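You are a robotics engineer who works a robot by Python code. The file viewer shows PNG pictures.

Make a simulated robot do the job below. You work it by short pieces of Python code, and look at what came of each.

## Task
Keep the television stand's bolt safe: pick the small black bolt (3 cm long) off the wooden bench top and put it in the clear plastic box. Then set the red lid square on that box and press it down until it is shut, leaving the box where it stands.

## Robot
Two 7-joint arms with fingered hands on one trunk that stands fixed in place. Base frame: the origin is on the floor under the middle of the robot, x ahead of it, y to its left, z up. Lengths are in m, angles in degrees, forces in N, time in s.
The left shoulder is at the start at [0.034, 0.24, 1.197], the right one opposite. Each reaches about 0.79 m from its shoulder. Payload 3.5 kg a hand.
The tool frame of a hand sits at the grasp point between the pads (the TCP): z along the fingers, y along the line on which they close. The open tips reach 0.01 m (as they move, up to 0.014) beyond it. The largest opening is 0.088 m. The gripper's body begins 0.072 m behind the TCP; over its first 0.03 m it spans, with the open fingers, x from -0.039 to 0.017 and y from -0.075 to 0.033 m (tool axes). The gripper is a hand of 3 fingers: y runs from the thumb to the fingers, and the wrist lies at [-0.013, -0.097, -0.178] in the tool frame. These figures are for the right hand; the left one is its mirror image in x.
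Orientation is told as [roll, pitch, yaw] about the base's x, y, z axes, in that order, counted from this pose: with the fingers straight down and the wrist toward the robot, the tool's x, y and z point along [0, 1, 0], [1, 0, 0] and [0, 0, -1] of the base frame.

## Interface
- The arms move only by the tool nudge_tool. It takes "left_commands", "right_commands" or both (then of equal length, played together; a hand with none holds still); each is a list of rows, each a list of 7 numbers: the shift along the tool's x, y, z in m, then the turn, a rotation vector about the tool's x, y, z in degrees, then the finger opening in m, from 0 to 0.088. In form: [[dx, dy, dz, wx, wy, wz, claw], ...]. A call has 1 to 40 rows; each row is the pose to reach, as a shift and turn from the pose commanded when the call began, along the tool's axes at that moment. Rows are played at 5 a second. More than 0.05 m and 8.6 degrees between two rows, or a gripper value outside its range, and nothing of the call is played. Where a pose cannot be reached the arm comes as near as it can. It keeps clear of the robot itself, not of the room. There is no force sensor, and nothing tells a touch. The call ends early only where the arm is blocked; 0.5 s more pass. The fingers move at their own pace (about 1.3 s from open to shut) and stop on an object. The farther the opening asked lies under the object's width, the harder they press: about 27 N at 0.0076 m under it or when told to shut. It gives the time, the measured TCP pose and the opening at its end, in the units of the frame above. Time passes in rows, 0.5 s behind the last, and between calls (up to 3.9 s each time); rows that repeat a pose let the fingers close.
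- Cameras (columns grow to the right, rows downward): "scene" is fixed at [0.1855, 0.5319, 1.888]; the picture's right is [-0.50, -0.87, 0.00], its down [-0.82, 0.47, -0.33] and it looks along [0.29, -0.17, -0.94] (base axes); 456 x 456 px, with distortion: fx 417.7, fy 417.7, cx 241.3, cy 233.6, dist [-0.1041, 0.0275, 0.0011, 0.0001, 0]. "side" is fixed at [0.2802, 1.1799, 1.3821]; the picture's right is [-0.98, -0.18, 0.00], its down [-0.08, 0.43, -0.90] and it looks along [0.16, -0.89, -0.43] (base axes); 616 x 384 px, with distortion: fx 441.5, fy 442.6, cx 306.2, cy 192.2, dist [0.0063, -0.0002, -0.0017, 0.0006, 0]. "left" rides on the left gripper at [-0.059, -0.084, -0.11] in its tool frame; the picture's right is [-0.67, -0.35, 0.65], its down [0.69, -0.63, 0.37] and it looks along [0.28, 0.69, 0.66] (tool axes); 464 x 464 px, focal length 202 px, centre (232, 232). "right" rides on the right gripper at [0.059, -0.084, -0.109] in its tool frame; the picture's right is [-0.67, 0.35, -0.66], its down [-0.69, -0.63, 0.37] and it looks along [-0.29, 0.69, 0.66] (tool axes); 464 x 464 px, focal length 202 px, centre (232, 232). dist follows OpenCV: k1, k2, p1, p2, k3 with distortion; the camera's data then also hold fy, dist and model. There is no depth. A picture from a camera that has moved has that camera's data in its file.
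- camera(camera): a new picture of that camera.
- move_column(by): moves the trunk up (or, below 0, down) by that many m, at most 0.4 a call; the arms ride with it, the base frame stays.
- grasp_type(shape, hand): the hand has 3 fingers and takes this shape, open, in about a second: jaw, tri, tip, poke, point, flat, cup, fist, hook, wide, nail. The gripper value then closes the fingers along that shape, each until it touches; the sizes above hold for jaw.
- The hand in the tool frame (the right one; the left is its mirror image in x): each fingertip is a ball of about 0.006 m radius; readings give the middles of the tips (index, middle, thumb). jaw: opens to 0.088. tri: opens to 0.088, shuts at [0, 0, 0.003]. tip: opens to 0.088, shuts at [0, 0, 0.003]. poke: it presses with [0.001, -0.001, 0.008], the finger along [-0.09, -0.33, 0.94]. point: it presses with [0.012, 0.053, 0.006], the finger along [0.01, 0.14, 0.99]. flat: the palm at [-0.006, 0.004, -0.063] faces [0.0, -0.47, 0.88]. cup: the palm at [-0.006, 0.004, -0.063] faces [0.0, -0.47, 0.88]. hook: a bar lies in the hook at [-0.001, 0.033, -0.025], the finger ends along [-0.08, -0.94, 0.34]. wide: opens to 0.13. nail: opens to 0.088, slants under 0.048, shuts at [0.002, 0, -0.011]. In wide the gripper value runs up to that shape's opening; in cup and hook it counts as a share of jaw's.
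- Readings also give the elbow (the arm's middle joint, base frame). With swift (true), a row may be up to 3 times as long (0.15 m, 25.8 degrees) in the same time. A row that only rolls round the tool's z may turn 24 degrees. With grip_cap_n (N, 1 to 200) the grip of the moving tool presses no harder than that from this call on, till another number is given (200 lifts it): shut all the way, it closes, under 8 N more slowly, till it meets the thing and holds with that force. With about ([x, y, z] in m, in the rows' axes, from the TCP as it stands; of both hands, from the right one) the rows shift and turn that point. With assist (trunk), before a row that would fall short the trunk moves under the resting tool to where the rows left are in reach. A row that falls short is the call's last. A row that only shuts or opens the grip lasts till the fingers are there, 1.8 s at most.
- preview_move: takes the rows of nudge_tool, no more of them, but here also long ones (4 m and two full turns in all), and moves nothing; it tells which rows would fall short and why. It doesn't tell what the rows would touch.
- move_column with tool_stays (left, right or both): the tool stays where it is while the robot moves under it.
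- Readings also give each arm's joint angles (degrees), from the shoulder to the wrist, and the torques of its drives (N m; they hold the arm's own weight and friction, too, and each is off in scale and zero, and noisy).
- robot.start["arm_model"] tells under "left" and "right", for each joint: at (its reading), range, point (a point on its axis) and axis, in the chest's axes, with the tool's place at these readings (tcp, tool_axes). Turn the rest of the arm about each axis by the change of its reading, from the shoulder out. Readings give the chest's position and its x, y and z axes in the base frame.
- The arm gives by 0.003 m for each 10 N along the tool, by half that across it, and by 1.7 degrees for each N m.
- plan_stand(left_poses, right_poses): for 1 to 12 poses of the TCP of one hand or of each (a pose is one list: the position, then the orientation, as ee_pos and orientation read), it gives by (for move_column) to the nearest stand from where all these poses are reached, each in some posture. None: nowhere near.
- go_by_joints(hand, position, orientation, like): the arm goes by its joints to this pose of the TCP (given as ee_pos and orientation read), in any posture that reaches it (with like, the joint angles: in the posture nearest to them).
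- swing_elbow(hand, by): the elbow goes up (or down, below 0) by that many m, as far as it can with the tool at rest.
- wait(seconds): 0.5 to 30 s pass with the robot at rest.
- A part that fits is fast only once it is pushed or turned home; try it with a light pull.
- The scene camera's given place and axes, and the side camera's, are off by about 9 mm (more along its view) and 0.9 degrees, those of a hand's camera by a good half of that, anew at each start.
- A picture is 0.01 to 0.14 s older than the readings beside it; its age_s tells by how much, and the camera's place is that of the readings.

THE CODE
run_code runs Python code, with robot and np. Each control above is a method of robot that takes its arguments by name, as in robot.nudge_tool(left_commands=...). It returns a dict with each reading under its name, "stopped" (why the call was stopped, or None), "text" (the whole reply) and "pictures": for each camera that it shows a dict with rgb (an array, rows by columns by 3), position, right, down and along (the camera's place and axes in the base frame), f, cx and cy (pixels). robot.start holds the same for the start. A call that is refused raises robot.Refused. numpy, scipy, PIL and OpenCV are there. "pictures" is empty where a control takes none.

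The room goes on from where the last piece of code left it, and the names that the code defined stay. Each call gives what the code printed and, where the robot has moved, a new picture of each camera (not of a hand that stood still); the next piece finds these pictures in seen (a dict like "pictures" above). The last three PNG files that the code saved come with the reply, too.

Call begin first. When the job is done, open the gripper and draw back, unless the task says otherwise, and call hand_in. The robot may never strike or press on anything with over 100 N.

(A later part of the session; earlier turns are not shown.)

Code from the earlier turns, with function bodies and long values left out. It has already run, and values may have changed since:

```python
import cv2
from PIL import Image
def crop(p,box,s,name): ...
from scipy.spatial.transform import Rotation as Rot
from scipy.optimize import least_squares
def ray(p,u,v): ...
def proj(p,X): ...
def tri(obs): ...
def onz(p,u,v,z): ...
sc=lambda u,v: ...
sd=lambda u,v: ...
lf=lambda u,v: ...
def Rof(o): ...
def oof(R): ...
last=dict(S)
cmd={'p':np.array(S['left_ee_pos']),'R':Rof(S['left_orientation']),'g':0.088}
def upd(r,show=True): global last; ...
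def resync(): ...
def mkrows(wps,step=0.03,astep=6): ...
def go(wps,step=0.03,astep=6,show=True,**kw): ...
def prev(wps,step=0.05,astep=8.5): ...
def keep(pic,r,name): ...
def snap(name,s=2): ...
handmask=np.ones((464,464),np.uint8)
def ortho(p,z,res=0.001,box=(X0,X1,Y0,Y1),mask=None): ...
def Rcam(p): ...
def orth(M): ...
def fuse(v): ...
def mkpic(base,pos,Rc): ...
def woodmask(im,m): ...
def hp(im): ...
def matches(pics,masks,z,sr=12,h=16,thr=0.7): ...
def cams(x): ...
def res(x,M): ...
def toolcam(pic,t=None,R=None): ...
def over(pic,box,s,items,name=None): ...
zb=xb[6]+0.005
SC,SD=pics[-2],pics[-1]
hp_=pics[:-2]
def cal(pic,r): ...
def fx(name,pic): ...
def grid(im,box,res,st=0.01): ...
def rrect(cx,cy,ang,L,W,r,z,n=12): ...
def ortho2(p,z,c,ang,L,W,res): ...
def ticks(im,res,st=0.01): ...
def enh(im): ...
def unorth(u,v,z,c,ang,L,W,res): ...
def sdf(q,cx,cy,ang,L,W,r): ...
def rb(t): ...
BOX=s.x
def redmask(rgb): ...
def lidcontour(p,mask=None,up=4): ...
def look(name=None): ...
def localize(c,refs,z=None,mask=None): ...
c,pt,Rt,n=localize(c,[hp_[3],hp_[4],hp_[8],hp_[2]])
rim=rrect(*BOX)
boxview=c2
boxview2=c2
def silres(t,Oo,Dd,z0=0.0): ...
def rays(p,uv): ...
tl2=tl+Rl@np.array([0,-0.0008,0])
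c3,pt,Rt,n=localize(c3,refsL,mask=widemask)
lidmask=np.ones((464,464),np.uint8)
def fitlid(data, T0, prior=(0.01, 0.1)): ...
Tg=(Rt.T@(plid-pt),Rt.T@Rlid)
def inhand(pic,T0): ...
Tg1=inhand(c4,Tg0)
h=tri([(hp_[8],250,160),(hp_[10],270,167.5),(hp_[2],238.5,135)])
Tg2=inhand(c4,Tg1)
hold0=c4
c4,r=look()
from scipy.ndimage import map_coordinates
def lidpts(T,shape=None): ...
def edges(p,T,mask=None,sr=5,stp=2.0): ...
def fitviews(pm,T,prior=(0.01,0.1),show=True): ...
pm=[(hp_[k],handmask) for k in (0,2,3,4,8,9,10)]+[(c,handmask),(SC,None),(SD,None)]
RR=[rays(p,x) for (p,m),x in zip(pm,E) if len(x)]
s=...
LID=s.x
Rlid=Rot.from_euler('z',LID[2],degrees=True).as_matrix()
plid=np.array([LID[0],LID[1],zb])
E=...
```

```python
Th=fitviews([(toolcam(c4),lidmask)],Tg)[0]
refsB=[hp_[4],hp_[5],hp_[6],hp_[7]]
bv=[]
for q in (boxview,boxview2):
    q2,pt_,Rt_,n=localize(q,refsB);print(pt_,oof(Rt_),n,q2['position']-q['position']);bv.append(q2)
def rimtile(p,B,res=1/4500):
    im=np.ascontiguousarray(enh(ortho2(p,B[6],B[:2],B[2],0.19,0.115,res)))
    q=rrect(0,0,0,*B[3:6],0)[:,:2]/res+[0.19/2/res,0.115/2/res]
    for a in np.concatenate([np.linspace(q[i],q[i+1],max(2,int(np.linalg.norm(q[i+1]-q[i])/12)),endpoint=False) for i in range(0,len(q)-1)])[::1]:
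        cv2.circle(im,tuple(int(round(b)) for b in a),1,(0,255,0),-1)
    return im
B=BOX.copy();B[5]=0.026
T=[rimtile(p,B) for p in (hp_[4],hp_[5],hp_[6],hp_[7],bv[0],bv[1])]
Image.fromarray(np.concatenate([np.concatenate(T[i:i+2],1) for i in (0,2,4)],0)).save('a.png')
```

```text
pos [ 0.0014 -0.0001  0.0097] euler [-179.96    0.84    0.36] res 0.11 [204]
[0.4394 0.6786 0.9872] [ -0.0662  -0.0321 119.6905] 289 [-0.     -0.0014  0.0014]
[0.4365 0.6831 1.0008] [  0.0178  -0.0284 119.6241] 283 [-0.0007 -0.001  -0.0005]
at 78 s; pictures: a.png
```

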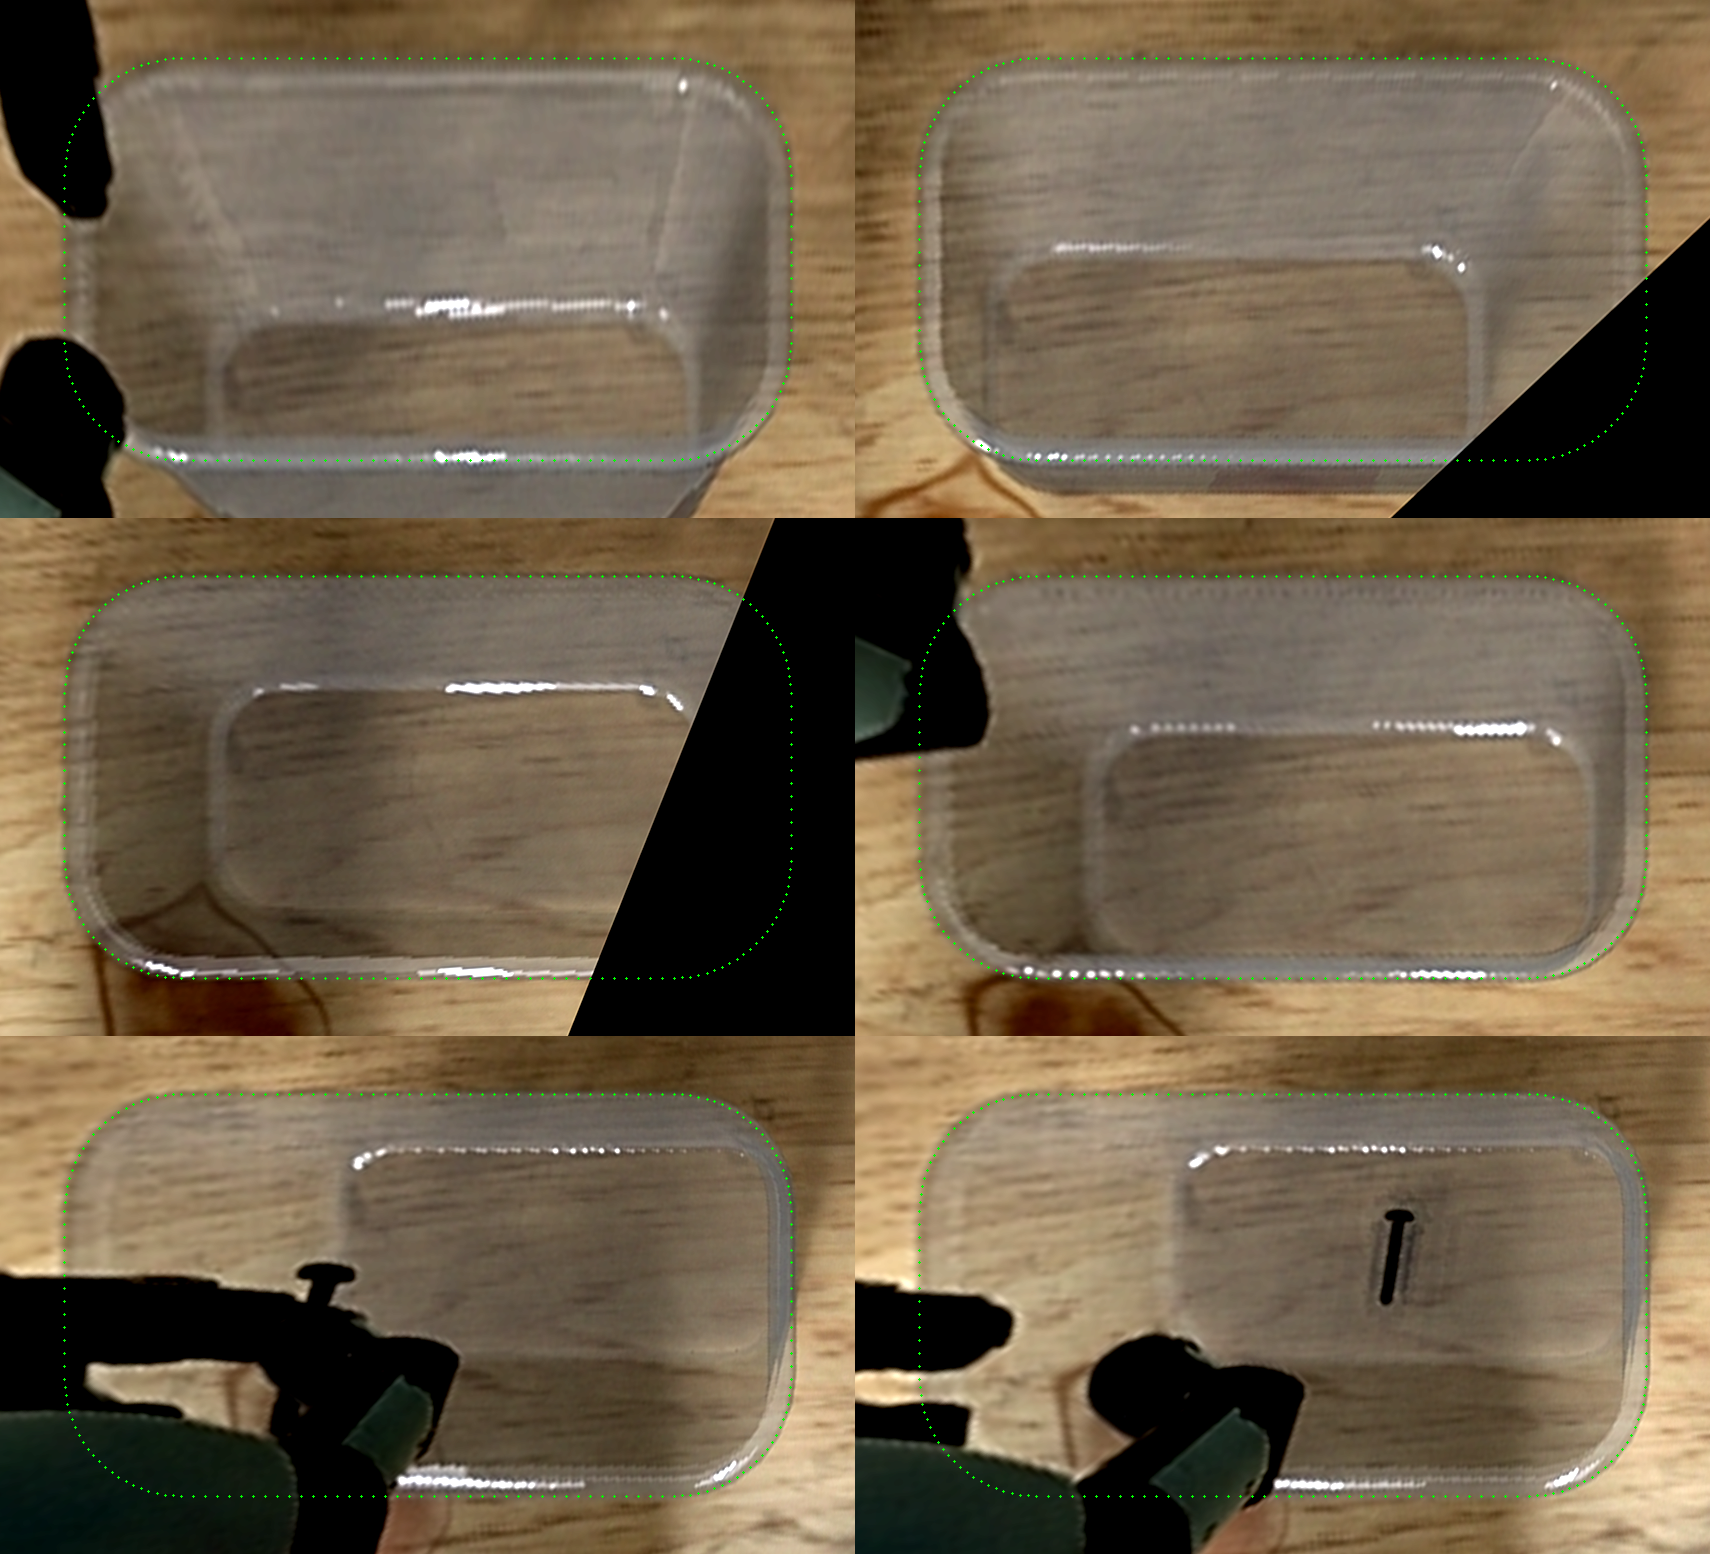

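```python
BC=np.array([0.4387,0.6802]);RB=Rot.from_euler('z',BOX[2]+180,degrees=True).as_matrix();rim=rrect(*BC,BOX[2],BOX[3],BOX[4],0.026,0.9585)
def toolfor(zl,Th):
    R=RB@Th[1].T;return np.r_[BC,zl]-R@Th[0],R
p_,R_=toolfor(0.975,Th);print(p_,oof(R_))
go([(p_+[0,0,0.018],R_,None),(p_,None,None)],step=0.01,astep=3)
def measure(held=True,names=('a.png','b.png')):
    global Th,TL,cc,sdp,scp,ptm,Rtm
    cc,r=look();cc,ptm,Rtm,n=localize(cc,[hp_[3],hp_[4],hp_[5],hp_[7],hp_[8]],mask=lidmask)
    sdp=fx('side',robot.camera(camera='side')['pictures']['side']);scp=fx('scene',robot.camera(camera='scene')['pictures']['scene'])
    print('tcp',ptm,oof(Rtm).round(2),n,'cmd',cmd['p'])
    T0=(ptm+Rtm@Th[0],Rtm@Th[1]) if held else TL
    TL,E=fitviews([(cc,lidmask),(sdp,None),(scp,None)],T0)
    if held: Th=(Rtm.T@(TL[0]-ptm),Rtm.T@TL[1]);print(' in hand',Th[0],Rot.from_matrix(Th[1]).as_euler('xyz',degrees=True).round(2))
    print(' lid-box: mm',(RB.T@(TL[0]-np.r_[BC,0.96])*1000).round(1),'deg',np.degrees(Rot.from_matrix(RB.T@TL[1]).as_rotvec()).round(2))
    bot=rrect(0,0,0,*LID[3:6],0)@TL[1].T+TL[0]
    over(sdp,(200,220,330,370),7,[('line',bot,(0,255,255))],names[0]);over(cc,(130,130,400,400),4,[('line',bot,(0,255,255)),('line',rim,(0,255,0))],names[1])
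measure()
```

```text
[0.4396 0.6793 0.9847] [-0.8382 -0.03   42.957 ]
t 80.0 stop None pos [0.4388, 0.6813, 0.9874] ori [-0.3, -0.4, 42.7] open 0.0964 
  q [50.3, 121.0, -56.8, 84.7, 112.8, -52.7, 49.1] elbow [0.0923, 0.5099, 1.2147] 
  tau [4.54, 13.86, 3.66, -3.67, -0.2, 0.36, 0.07]
tcp [0.4392 0.6798 0.9876] [-0.37 -0.31 42.67] 383 cmd [0.4396 0.6793 0.9847]
 pos [0.4384 0.6807 0.9779] euler [ -0.49  -1.09 132.42] res 0.19 [219, 168, 123]
 in hand [ 0.0013 -0.0001  0.0097] [179.82   1.45   0.25]
 lid-box: mm [ 0.6 -0.1 17.9] deg [-0.5  -1.09 -0.18]
at 80 s; pictures: scene, left, side, a.png, b.png
```

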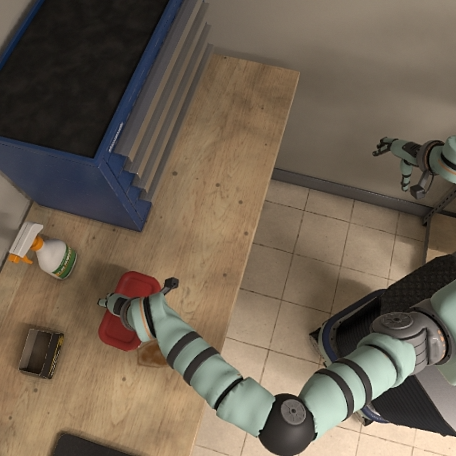

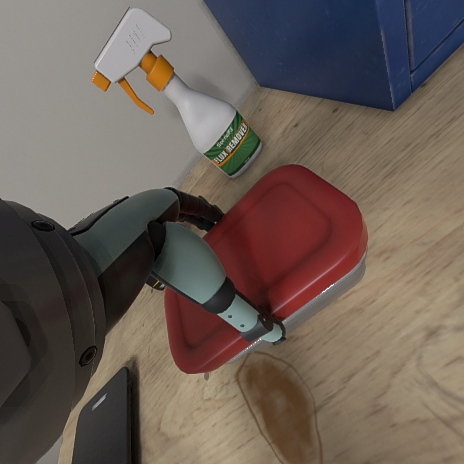

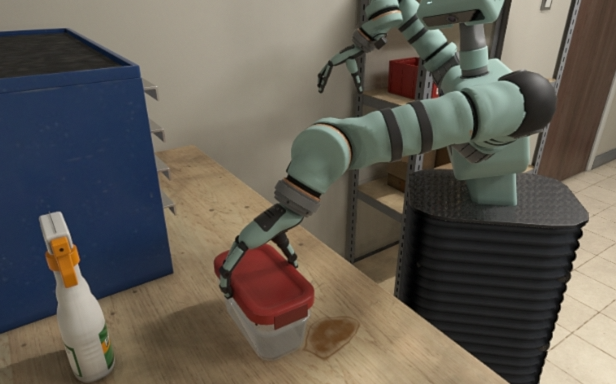

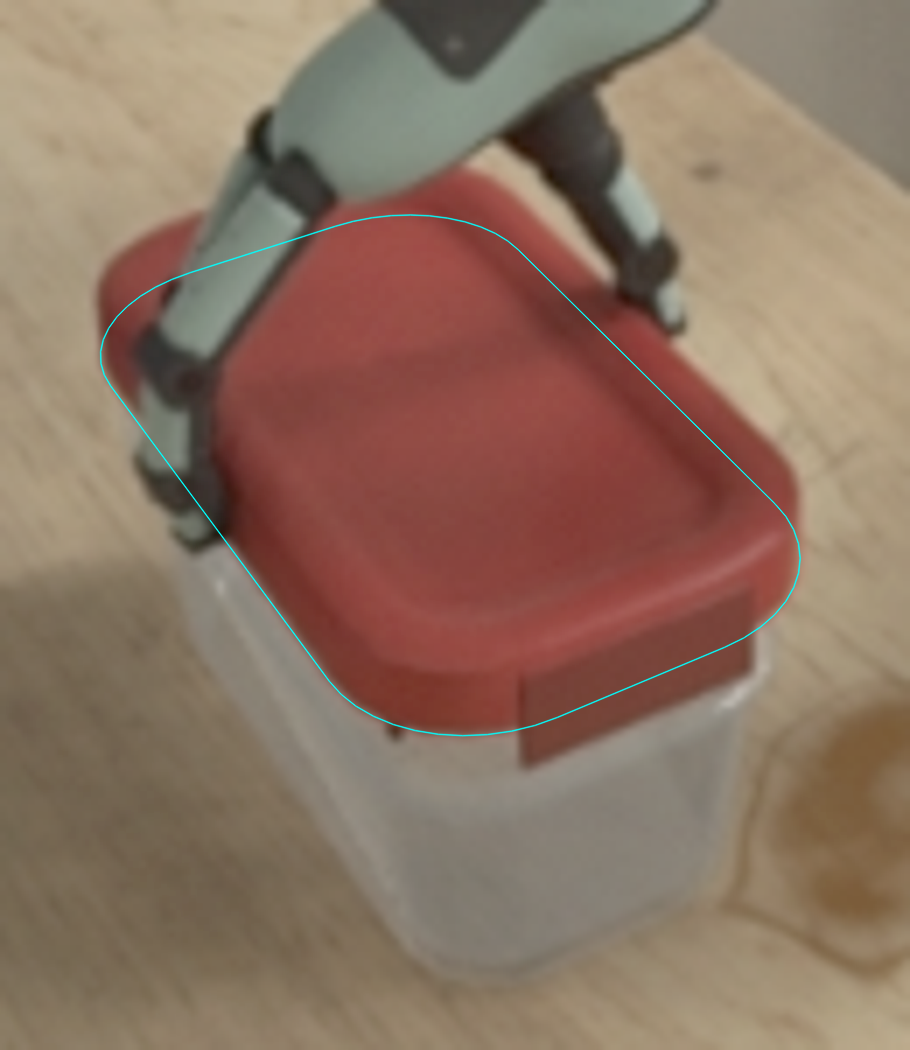

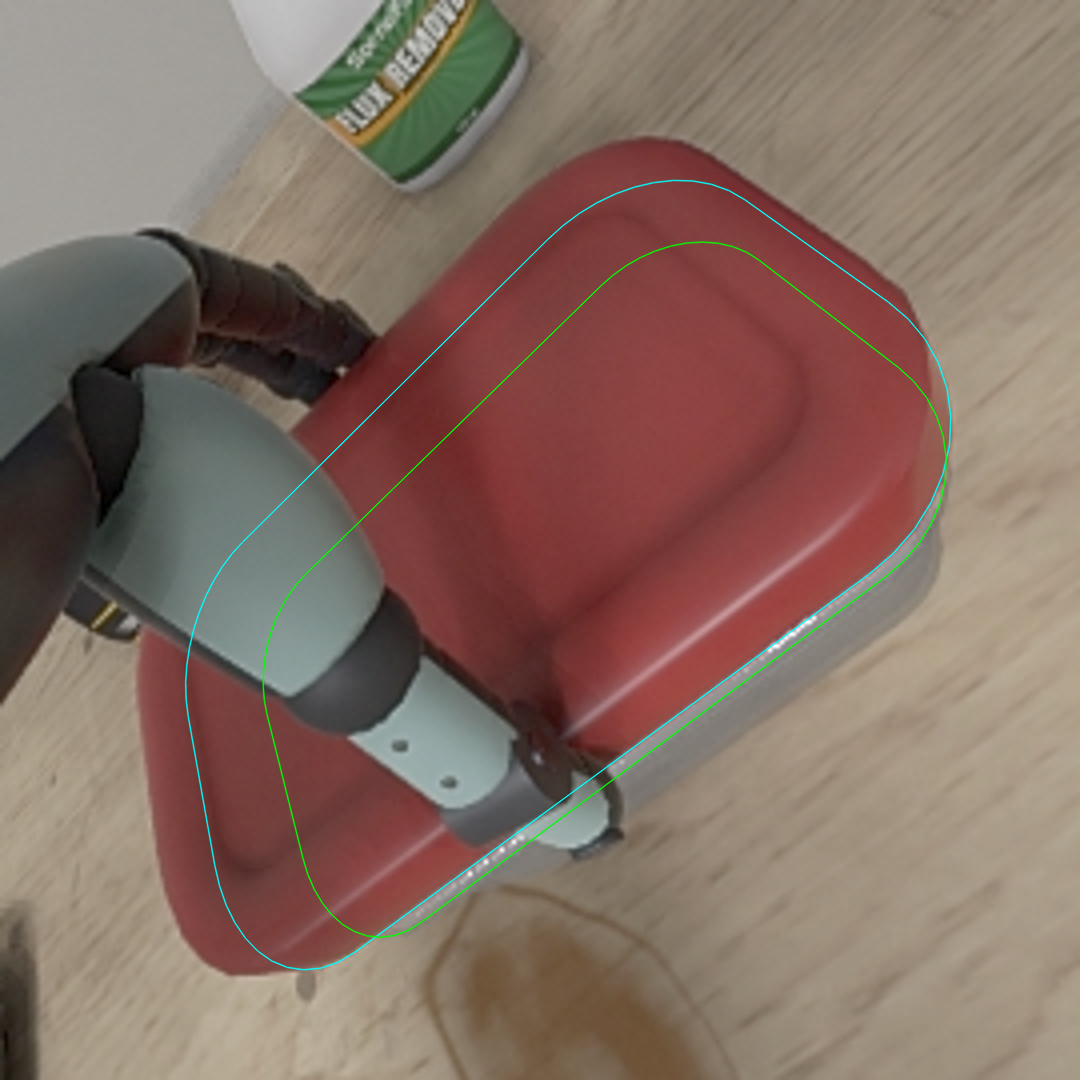

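```python
def correct(zl,gain=1.0):
    dR=Rot.from_rotvec(gain*Rot.from_matrix(RB@TL[1].T).as_rotvec()).as_matrix()
    want=np.r_[BC,zl];ptn=want-dR@(TL[0]-ptm)
    return cmd['p']+(ptn-ptm),dR@cmd['R']
p_,R_=correct(0.964);print(p_,oof(R_))
go([(p_,R_,None)],step=0.004)
measure()
```

```text
[0.4399 0.6791 0.9709] [-1.9199  0.4741 43.1358]
t 81.1 stop None pos [0.4388, 0.6779, 0.972] ori [-1.6, 0.6, 43.3] open 0.0964 
  q [49.6, 120.2, -58.1, 84.6, 113.3, -50.6, 49.1] elbow [0.095, 0.511, 1.2093] 
  tau [4.64, 13.12, 3.4, -3.46, -0.19, 0.42, 0.08]
tcp [0.4396 0.6782 0.9726] [-1.63  0.65 43.17] 417 cmd [0.4399 0.6791 0.9709]
 pos [0.4387 0.6787 0.9628] euler [  0.33  -0.01 133.08] res 0.21 [211, 159, 112]
 in hand [ 0.0013 -0.0002  0.0097] [179.68   1.65   0.09]
 lid-box: mm [-1.1  1.   2.8] deg [ 0.33 -0.01  0.49]
at 81 s; pictures: scene, left, side, a.png, b.png
```

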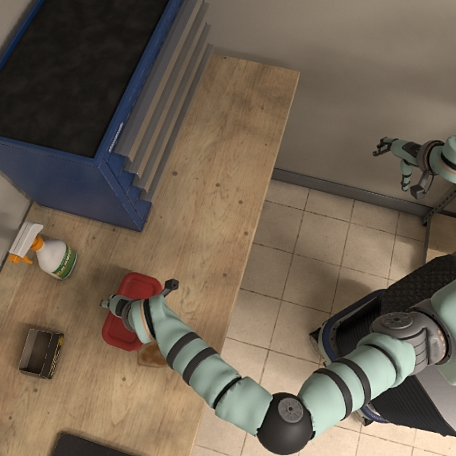

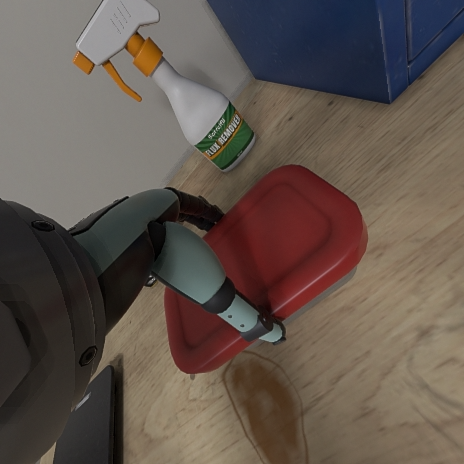

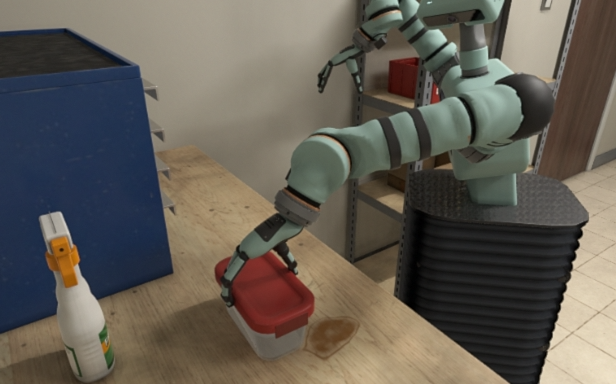

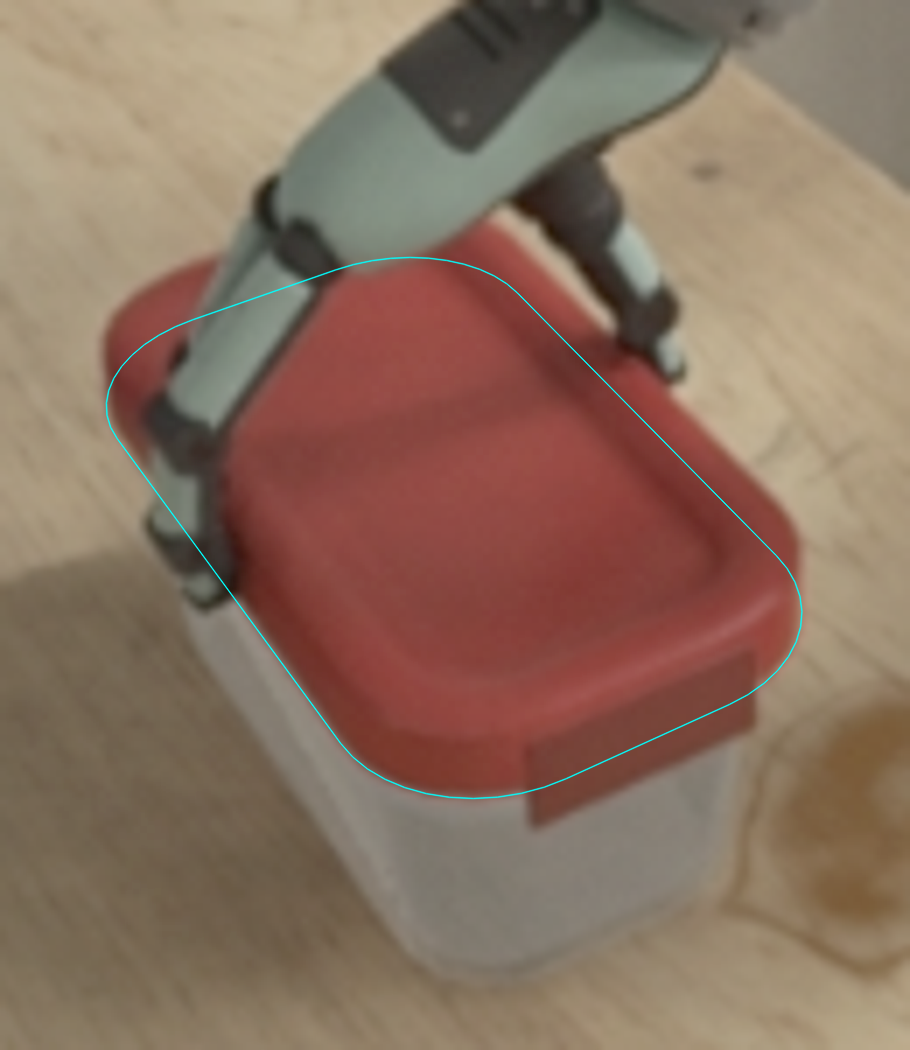

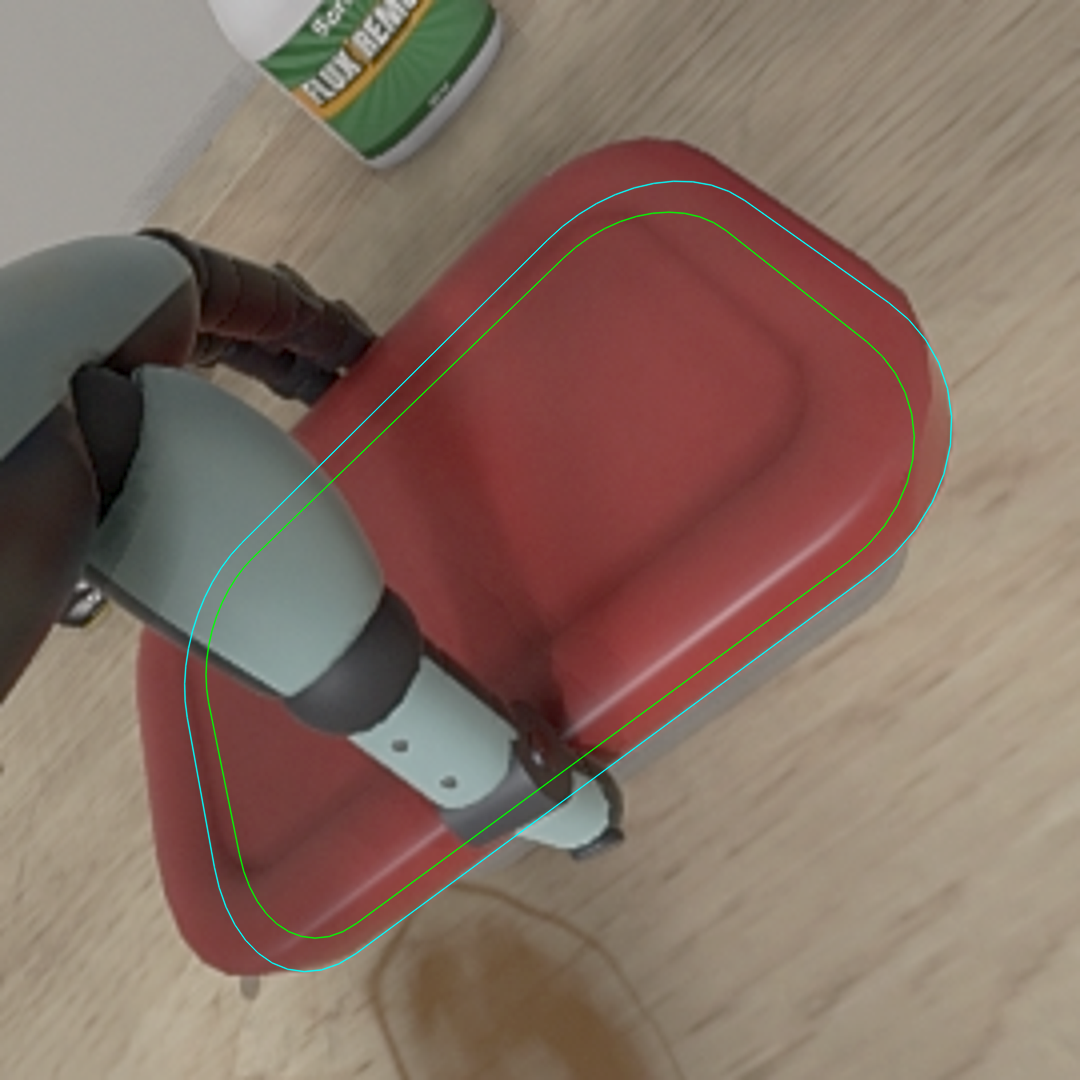

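```python
p_,R_=correct(0.962,0.7);print(p_,oof(R_))
go([(p_,R_,None)]*2,step=0.004)
measure()
go([(cmd['p']-[0,0,0.004],None,None)],step=0.002)
measure()
```

```text
[0.4399 0.6805 0.97  ] [-1.9299  0.2462 42.7951]
t 81.5 stop None pos [0.4393, 0.6796, 0.9722] ori [-2.0, 0.1, 42.8] open 0.0964 
  q [49.6, 120.3, -58.7, 84.5, 113.7, -49.2, 47.7] elbow [0.0943, 0.5136, 1.2109] 
  tau [4.97, 12.8, 3.57, -3.83, -0.16, 0.32, 0.04]
tcp [0.4399 0.6797 0.9724] [-1.96  0.12 42.66] 393 cmd [0.4399 0.6805 0.97  ]
 pos [0.4392 0.6803 0.9625] euler [ -0.21   0.17 132.55] res 0.22 [218, 157, 115]
 in hand [ 0.0012 -0.0001  0.0098] [179.68   1.79   0.11]
 lid-box: mm [-0.3 -0.4  2.5] deg [-0.21  0.17 -0.04]
t 82.2 stop None pos [0.4402, 0.6811, 0.9681] ori [-2.0, 0.1, 42.8] open 0.0962 
  q [49.4, 120.1, -59.0, 84.6, 113.2, -48.5, 47.8] elbow [0.0968, 0.5142, 1.208] 
  tau [4.67, 13.63, 3.25, -3.56, -0.05, 0.45, 0.01]
tcp [0.4403 0.68   0.9682] [-1.98  0.12 42.66] 386 cmd [0.4399 0.6805 0.966 ]
 pos [0.4395 0.6804 0.9584] euler [ -0.12  -1.8  133.1 ] res 0.23 [216, 154, 113]
 in hand [ 0.0012 -0.0003  0.0098] [179.74   3.77  -0.45]
 lid-box: mm [-0.3 -0.7 -1.6] deg [-0.11 -1.8   0.51]
at 82 s; pictures: scene, left, side, a.png, b.png
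```

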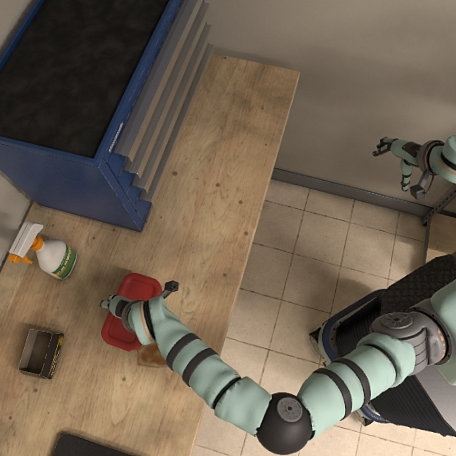

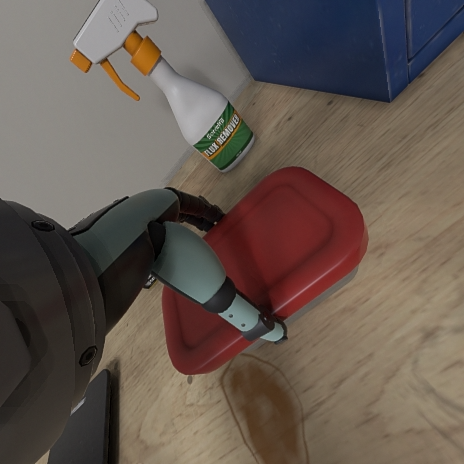

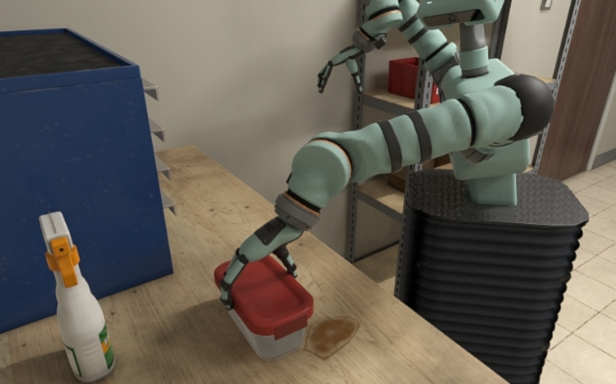

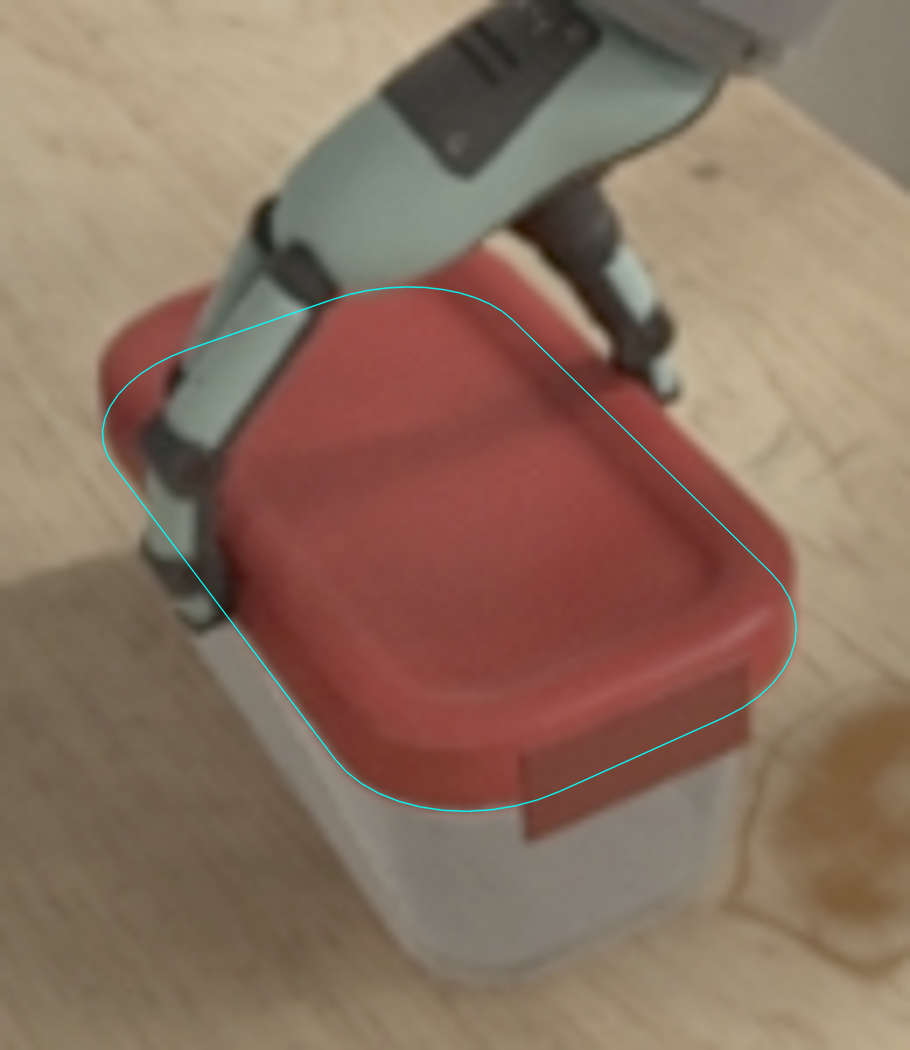

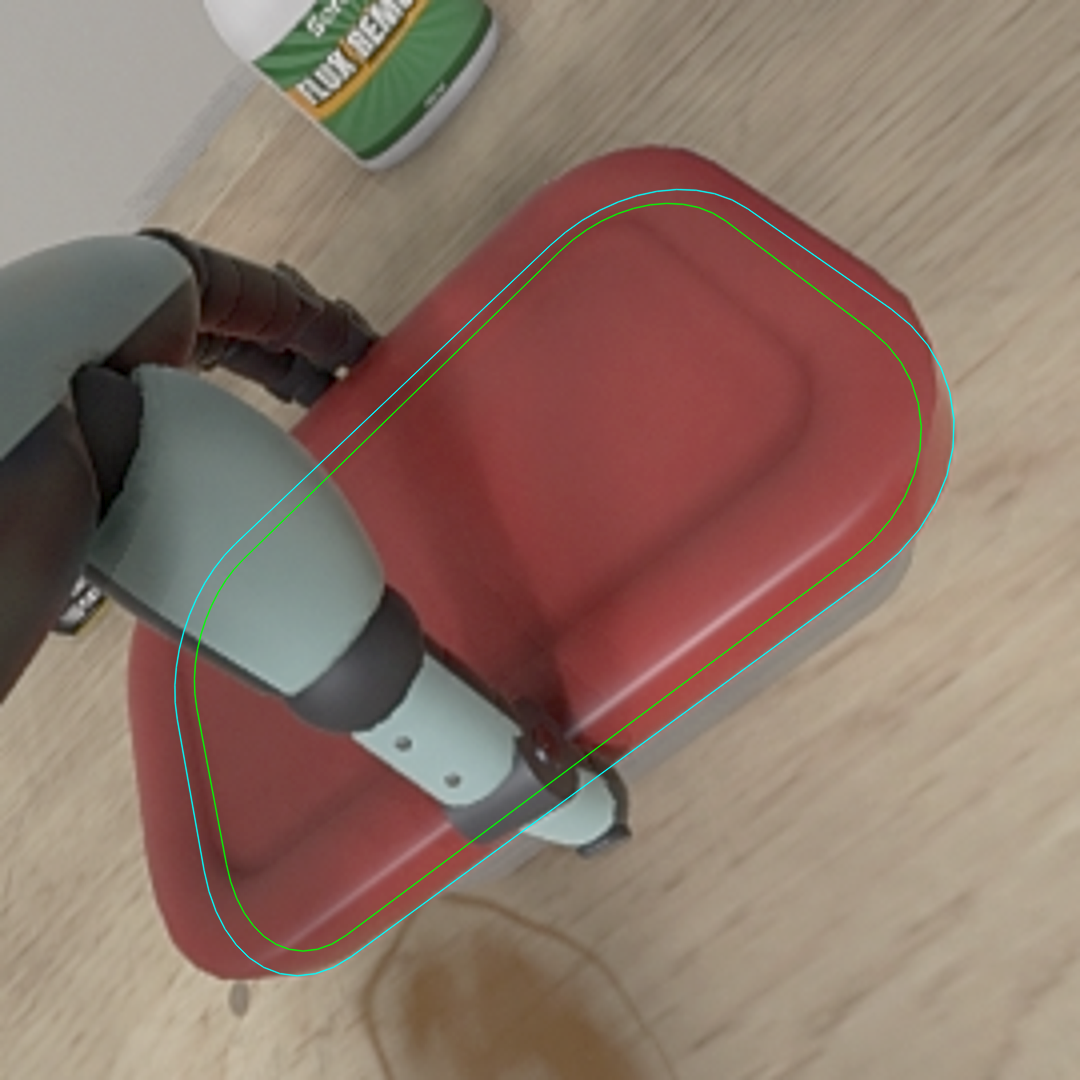

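```python
go([(cmd['p']+[0,0,0.005],None,None)],step=0.003)
measure()
BC0=BC.copy();BC=BC0+(RB@[0.0009,0.0003,0])[:2]
p_,R_=correct(0.9625,0.8);print(p_,oof(R_))
go([(p_,R_,None)]*2,step=0.004)
measure()
```

```text
t 83.1 stop None pos [0.4409, 0.6803, 0.9732] ori [-2.0, 0.1, 42.8] open 0.0961 
  q [49.6, 120.2, -58.6, 84.4, 113.7, -49.3, 47.7] elbow [0.0979, 0.5115, 1.2097] 
  tau [5.13, 13.04, 3.64, -3.96, -0.13, 0.39, 0.02]
tcp [0.4404 0.6798 0.973 ] [-1.97  0.11 42.67] 390 cmd [0.4399 0.6805 0.971 ]
 pos [0.4395 0.6801 0.963 ] euler [ -0.19  -0.67 133.27] res 0.22 [217, 156, 113]
 in hand [ 0.0012 -0.0005  0.01  ] [179.68   2.64  -0.6 ]
 lid-box: mm [-0.6 -0.5  3. ] deg [-0.19 -0.67  0.67]
[0.4382 0.6811 0.9705] [-2.4649  0.3937 42.2556]
t 83.6 stop None pos [0.4391, 0.6801, 0.9728] ori [-2.0, 0.2, 42.2] open 0.0959 
  q [49.7, 120.6, -59.0, 84.4, 114.6, -48.9, 46.4] elbow [0.0948, 0.5104, 1.2117] 
  tau [5.01, 13.04, 3.4, -4.13, -0.01, 0.4, -0.03]
tcp [0.4383 0.6802 0.9734] [-1.96  0.19 42.16] 403 cmd [0.4382 0.6811 0.9705]
 pos [0.4373 0.6806 0.9633] euler [ -0.06  -0.22 131.89] res 0.21 [214, 155, 112]
 in hand [ 0.0013 -0.0004  0.01  ] [179.76   2.18   0.27]
 lid-box: mm [0.3 0.5 3.3] deg [-0.06 -0.22 -0.71]
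at 84 s; pictures: scene, left, side, a.png, b.png
```

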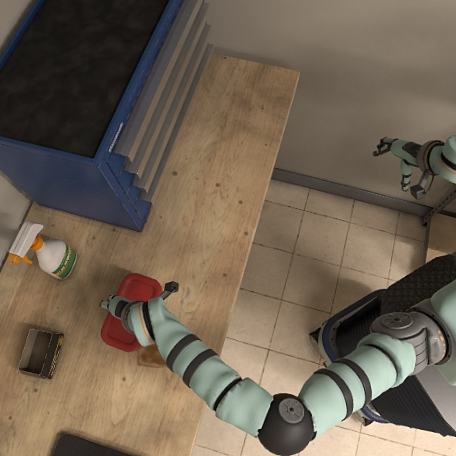

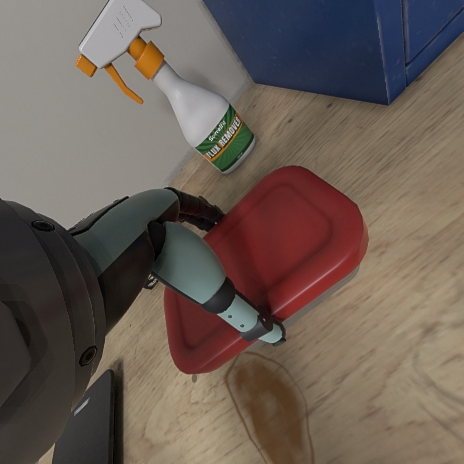

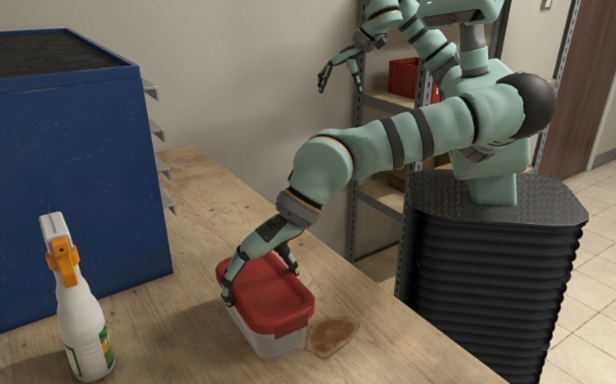

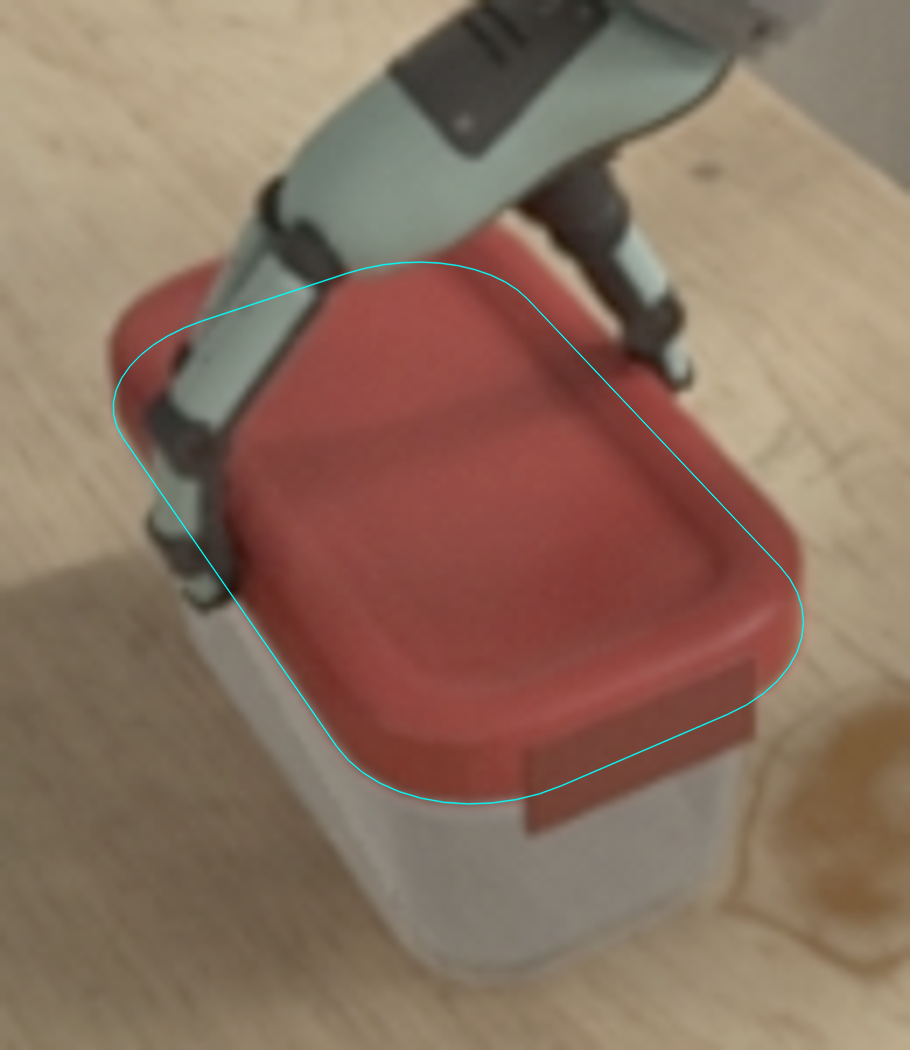

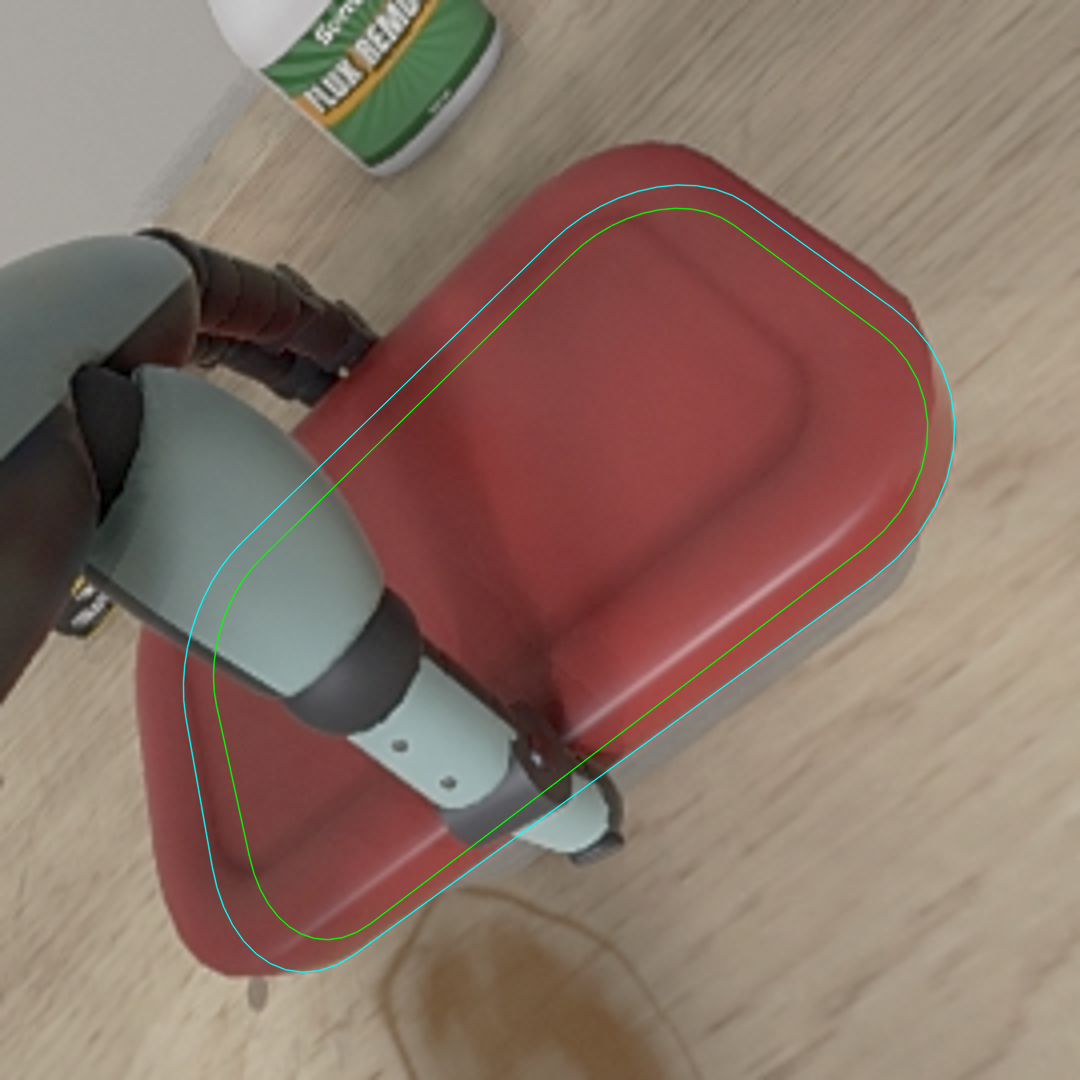

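```python
go([(cmd['p']+RB@[-0.0002,-0.0003,0],Rot.from_euler('z',0.55,degrees=True).as_matrix()@cmd['R'],None)]*2)
measure()
go([(cmd['p']-[0,0,0.005],None,None)],step=0.0017)
measure()
a=np.concatenate([over(p,(235,320,320,368),10,[]) for p in (SD,sdp)],0);Image.fromarray(ticks(a,0.01/50)).save('c.png')
```

```text
t 84.1 stop None pos [0.439, 0.6804, 0.9721] ori [-2.5, 0.1, 42.7] open 0.096 
  q [49.7, 120.5, -59.1, 84.3, 114.7, -48.7, 46.9] elbow [0.0963, 0.5104, 1.2102] 
  tau [4.54, 14.15, 3.37, -3.51, -0.08, 0.45, 0.04]
tcp [0.4393 0.6805 0.973 ] [-2.47  0.14 42.68] 396 cmd [0.4386 0.6812 0.9705]
 pos [0.4384 0.6809 0.9629] euler [ -0.2    0.26 132.34] res 0.22 [219, 158, 112]
 in hand [ 0.0013 -0.0004  0.0101] [179.67   2.22   0.34]
 lid-box: mm [-0.2 -0.5  2.9] deg [-0.2   0.26 -0.25]
t 85.1 stop None pos [0.4388, 0.6798, 0.9692] ori [-2.4, -0.1, 42.8] open 0.0961 
  q [49.3, 120.5, -59.5, 84.6, 114.0, -47.5, 47.0] elbow [0.0963, 0.5104, 1.2102] 
  tau [3.56, 10.62, 2.7, -2.87, 0.04, 0.21, 0.0]
tcp [0.4384 0.6802 0.9695] [-2.43 -0.09 42.69] 392 cmd [0.4386 0.6812 0.9655]
 pos [0.4373 0.6809 0.9599] euler [ -0.61  -0.08 132.34] res 0.21 [217, 155, 110]
 in hand [ 0.0016 -0.0004  0.0096] [179.49   2.51   0.36]
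 lid-box: mm [ 0.5  0.3 -0.1] deg [-0.61 -0.08 -0.26]
at 85 s; pictures: scene, left, side, a.png, b.png, c.png
```

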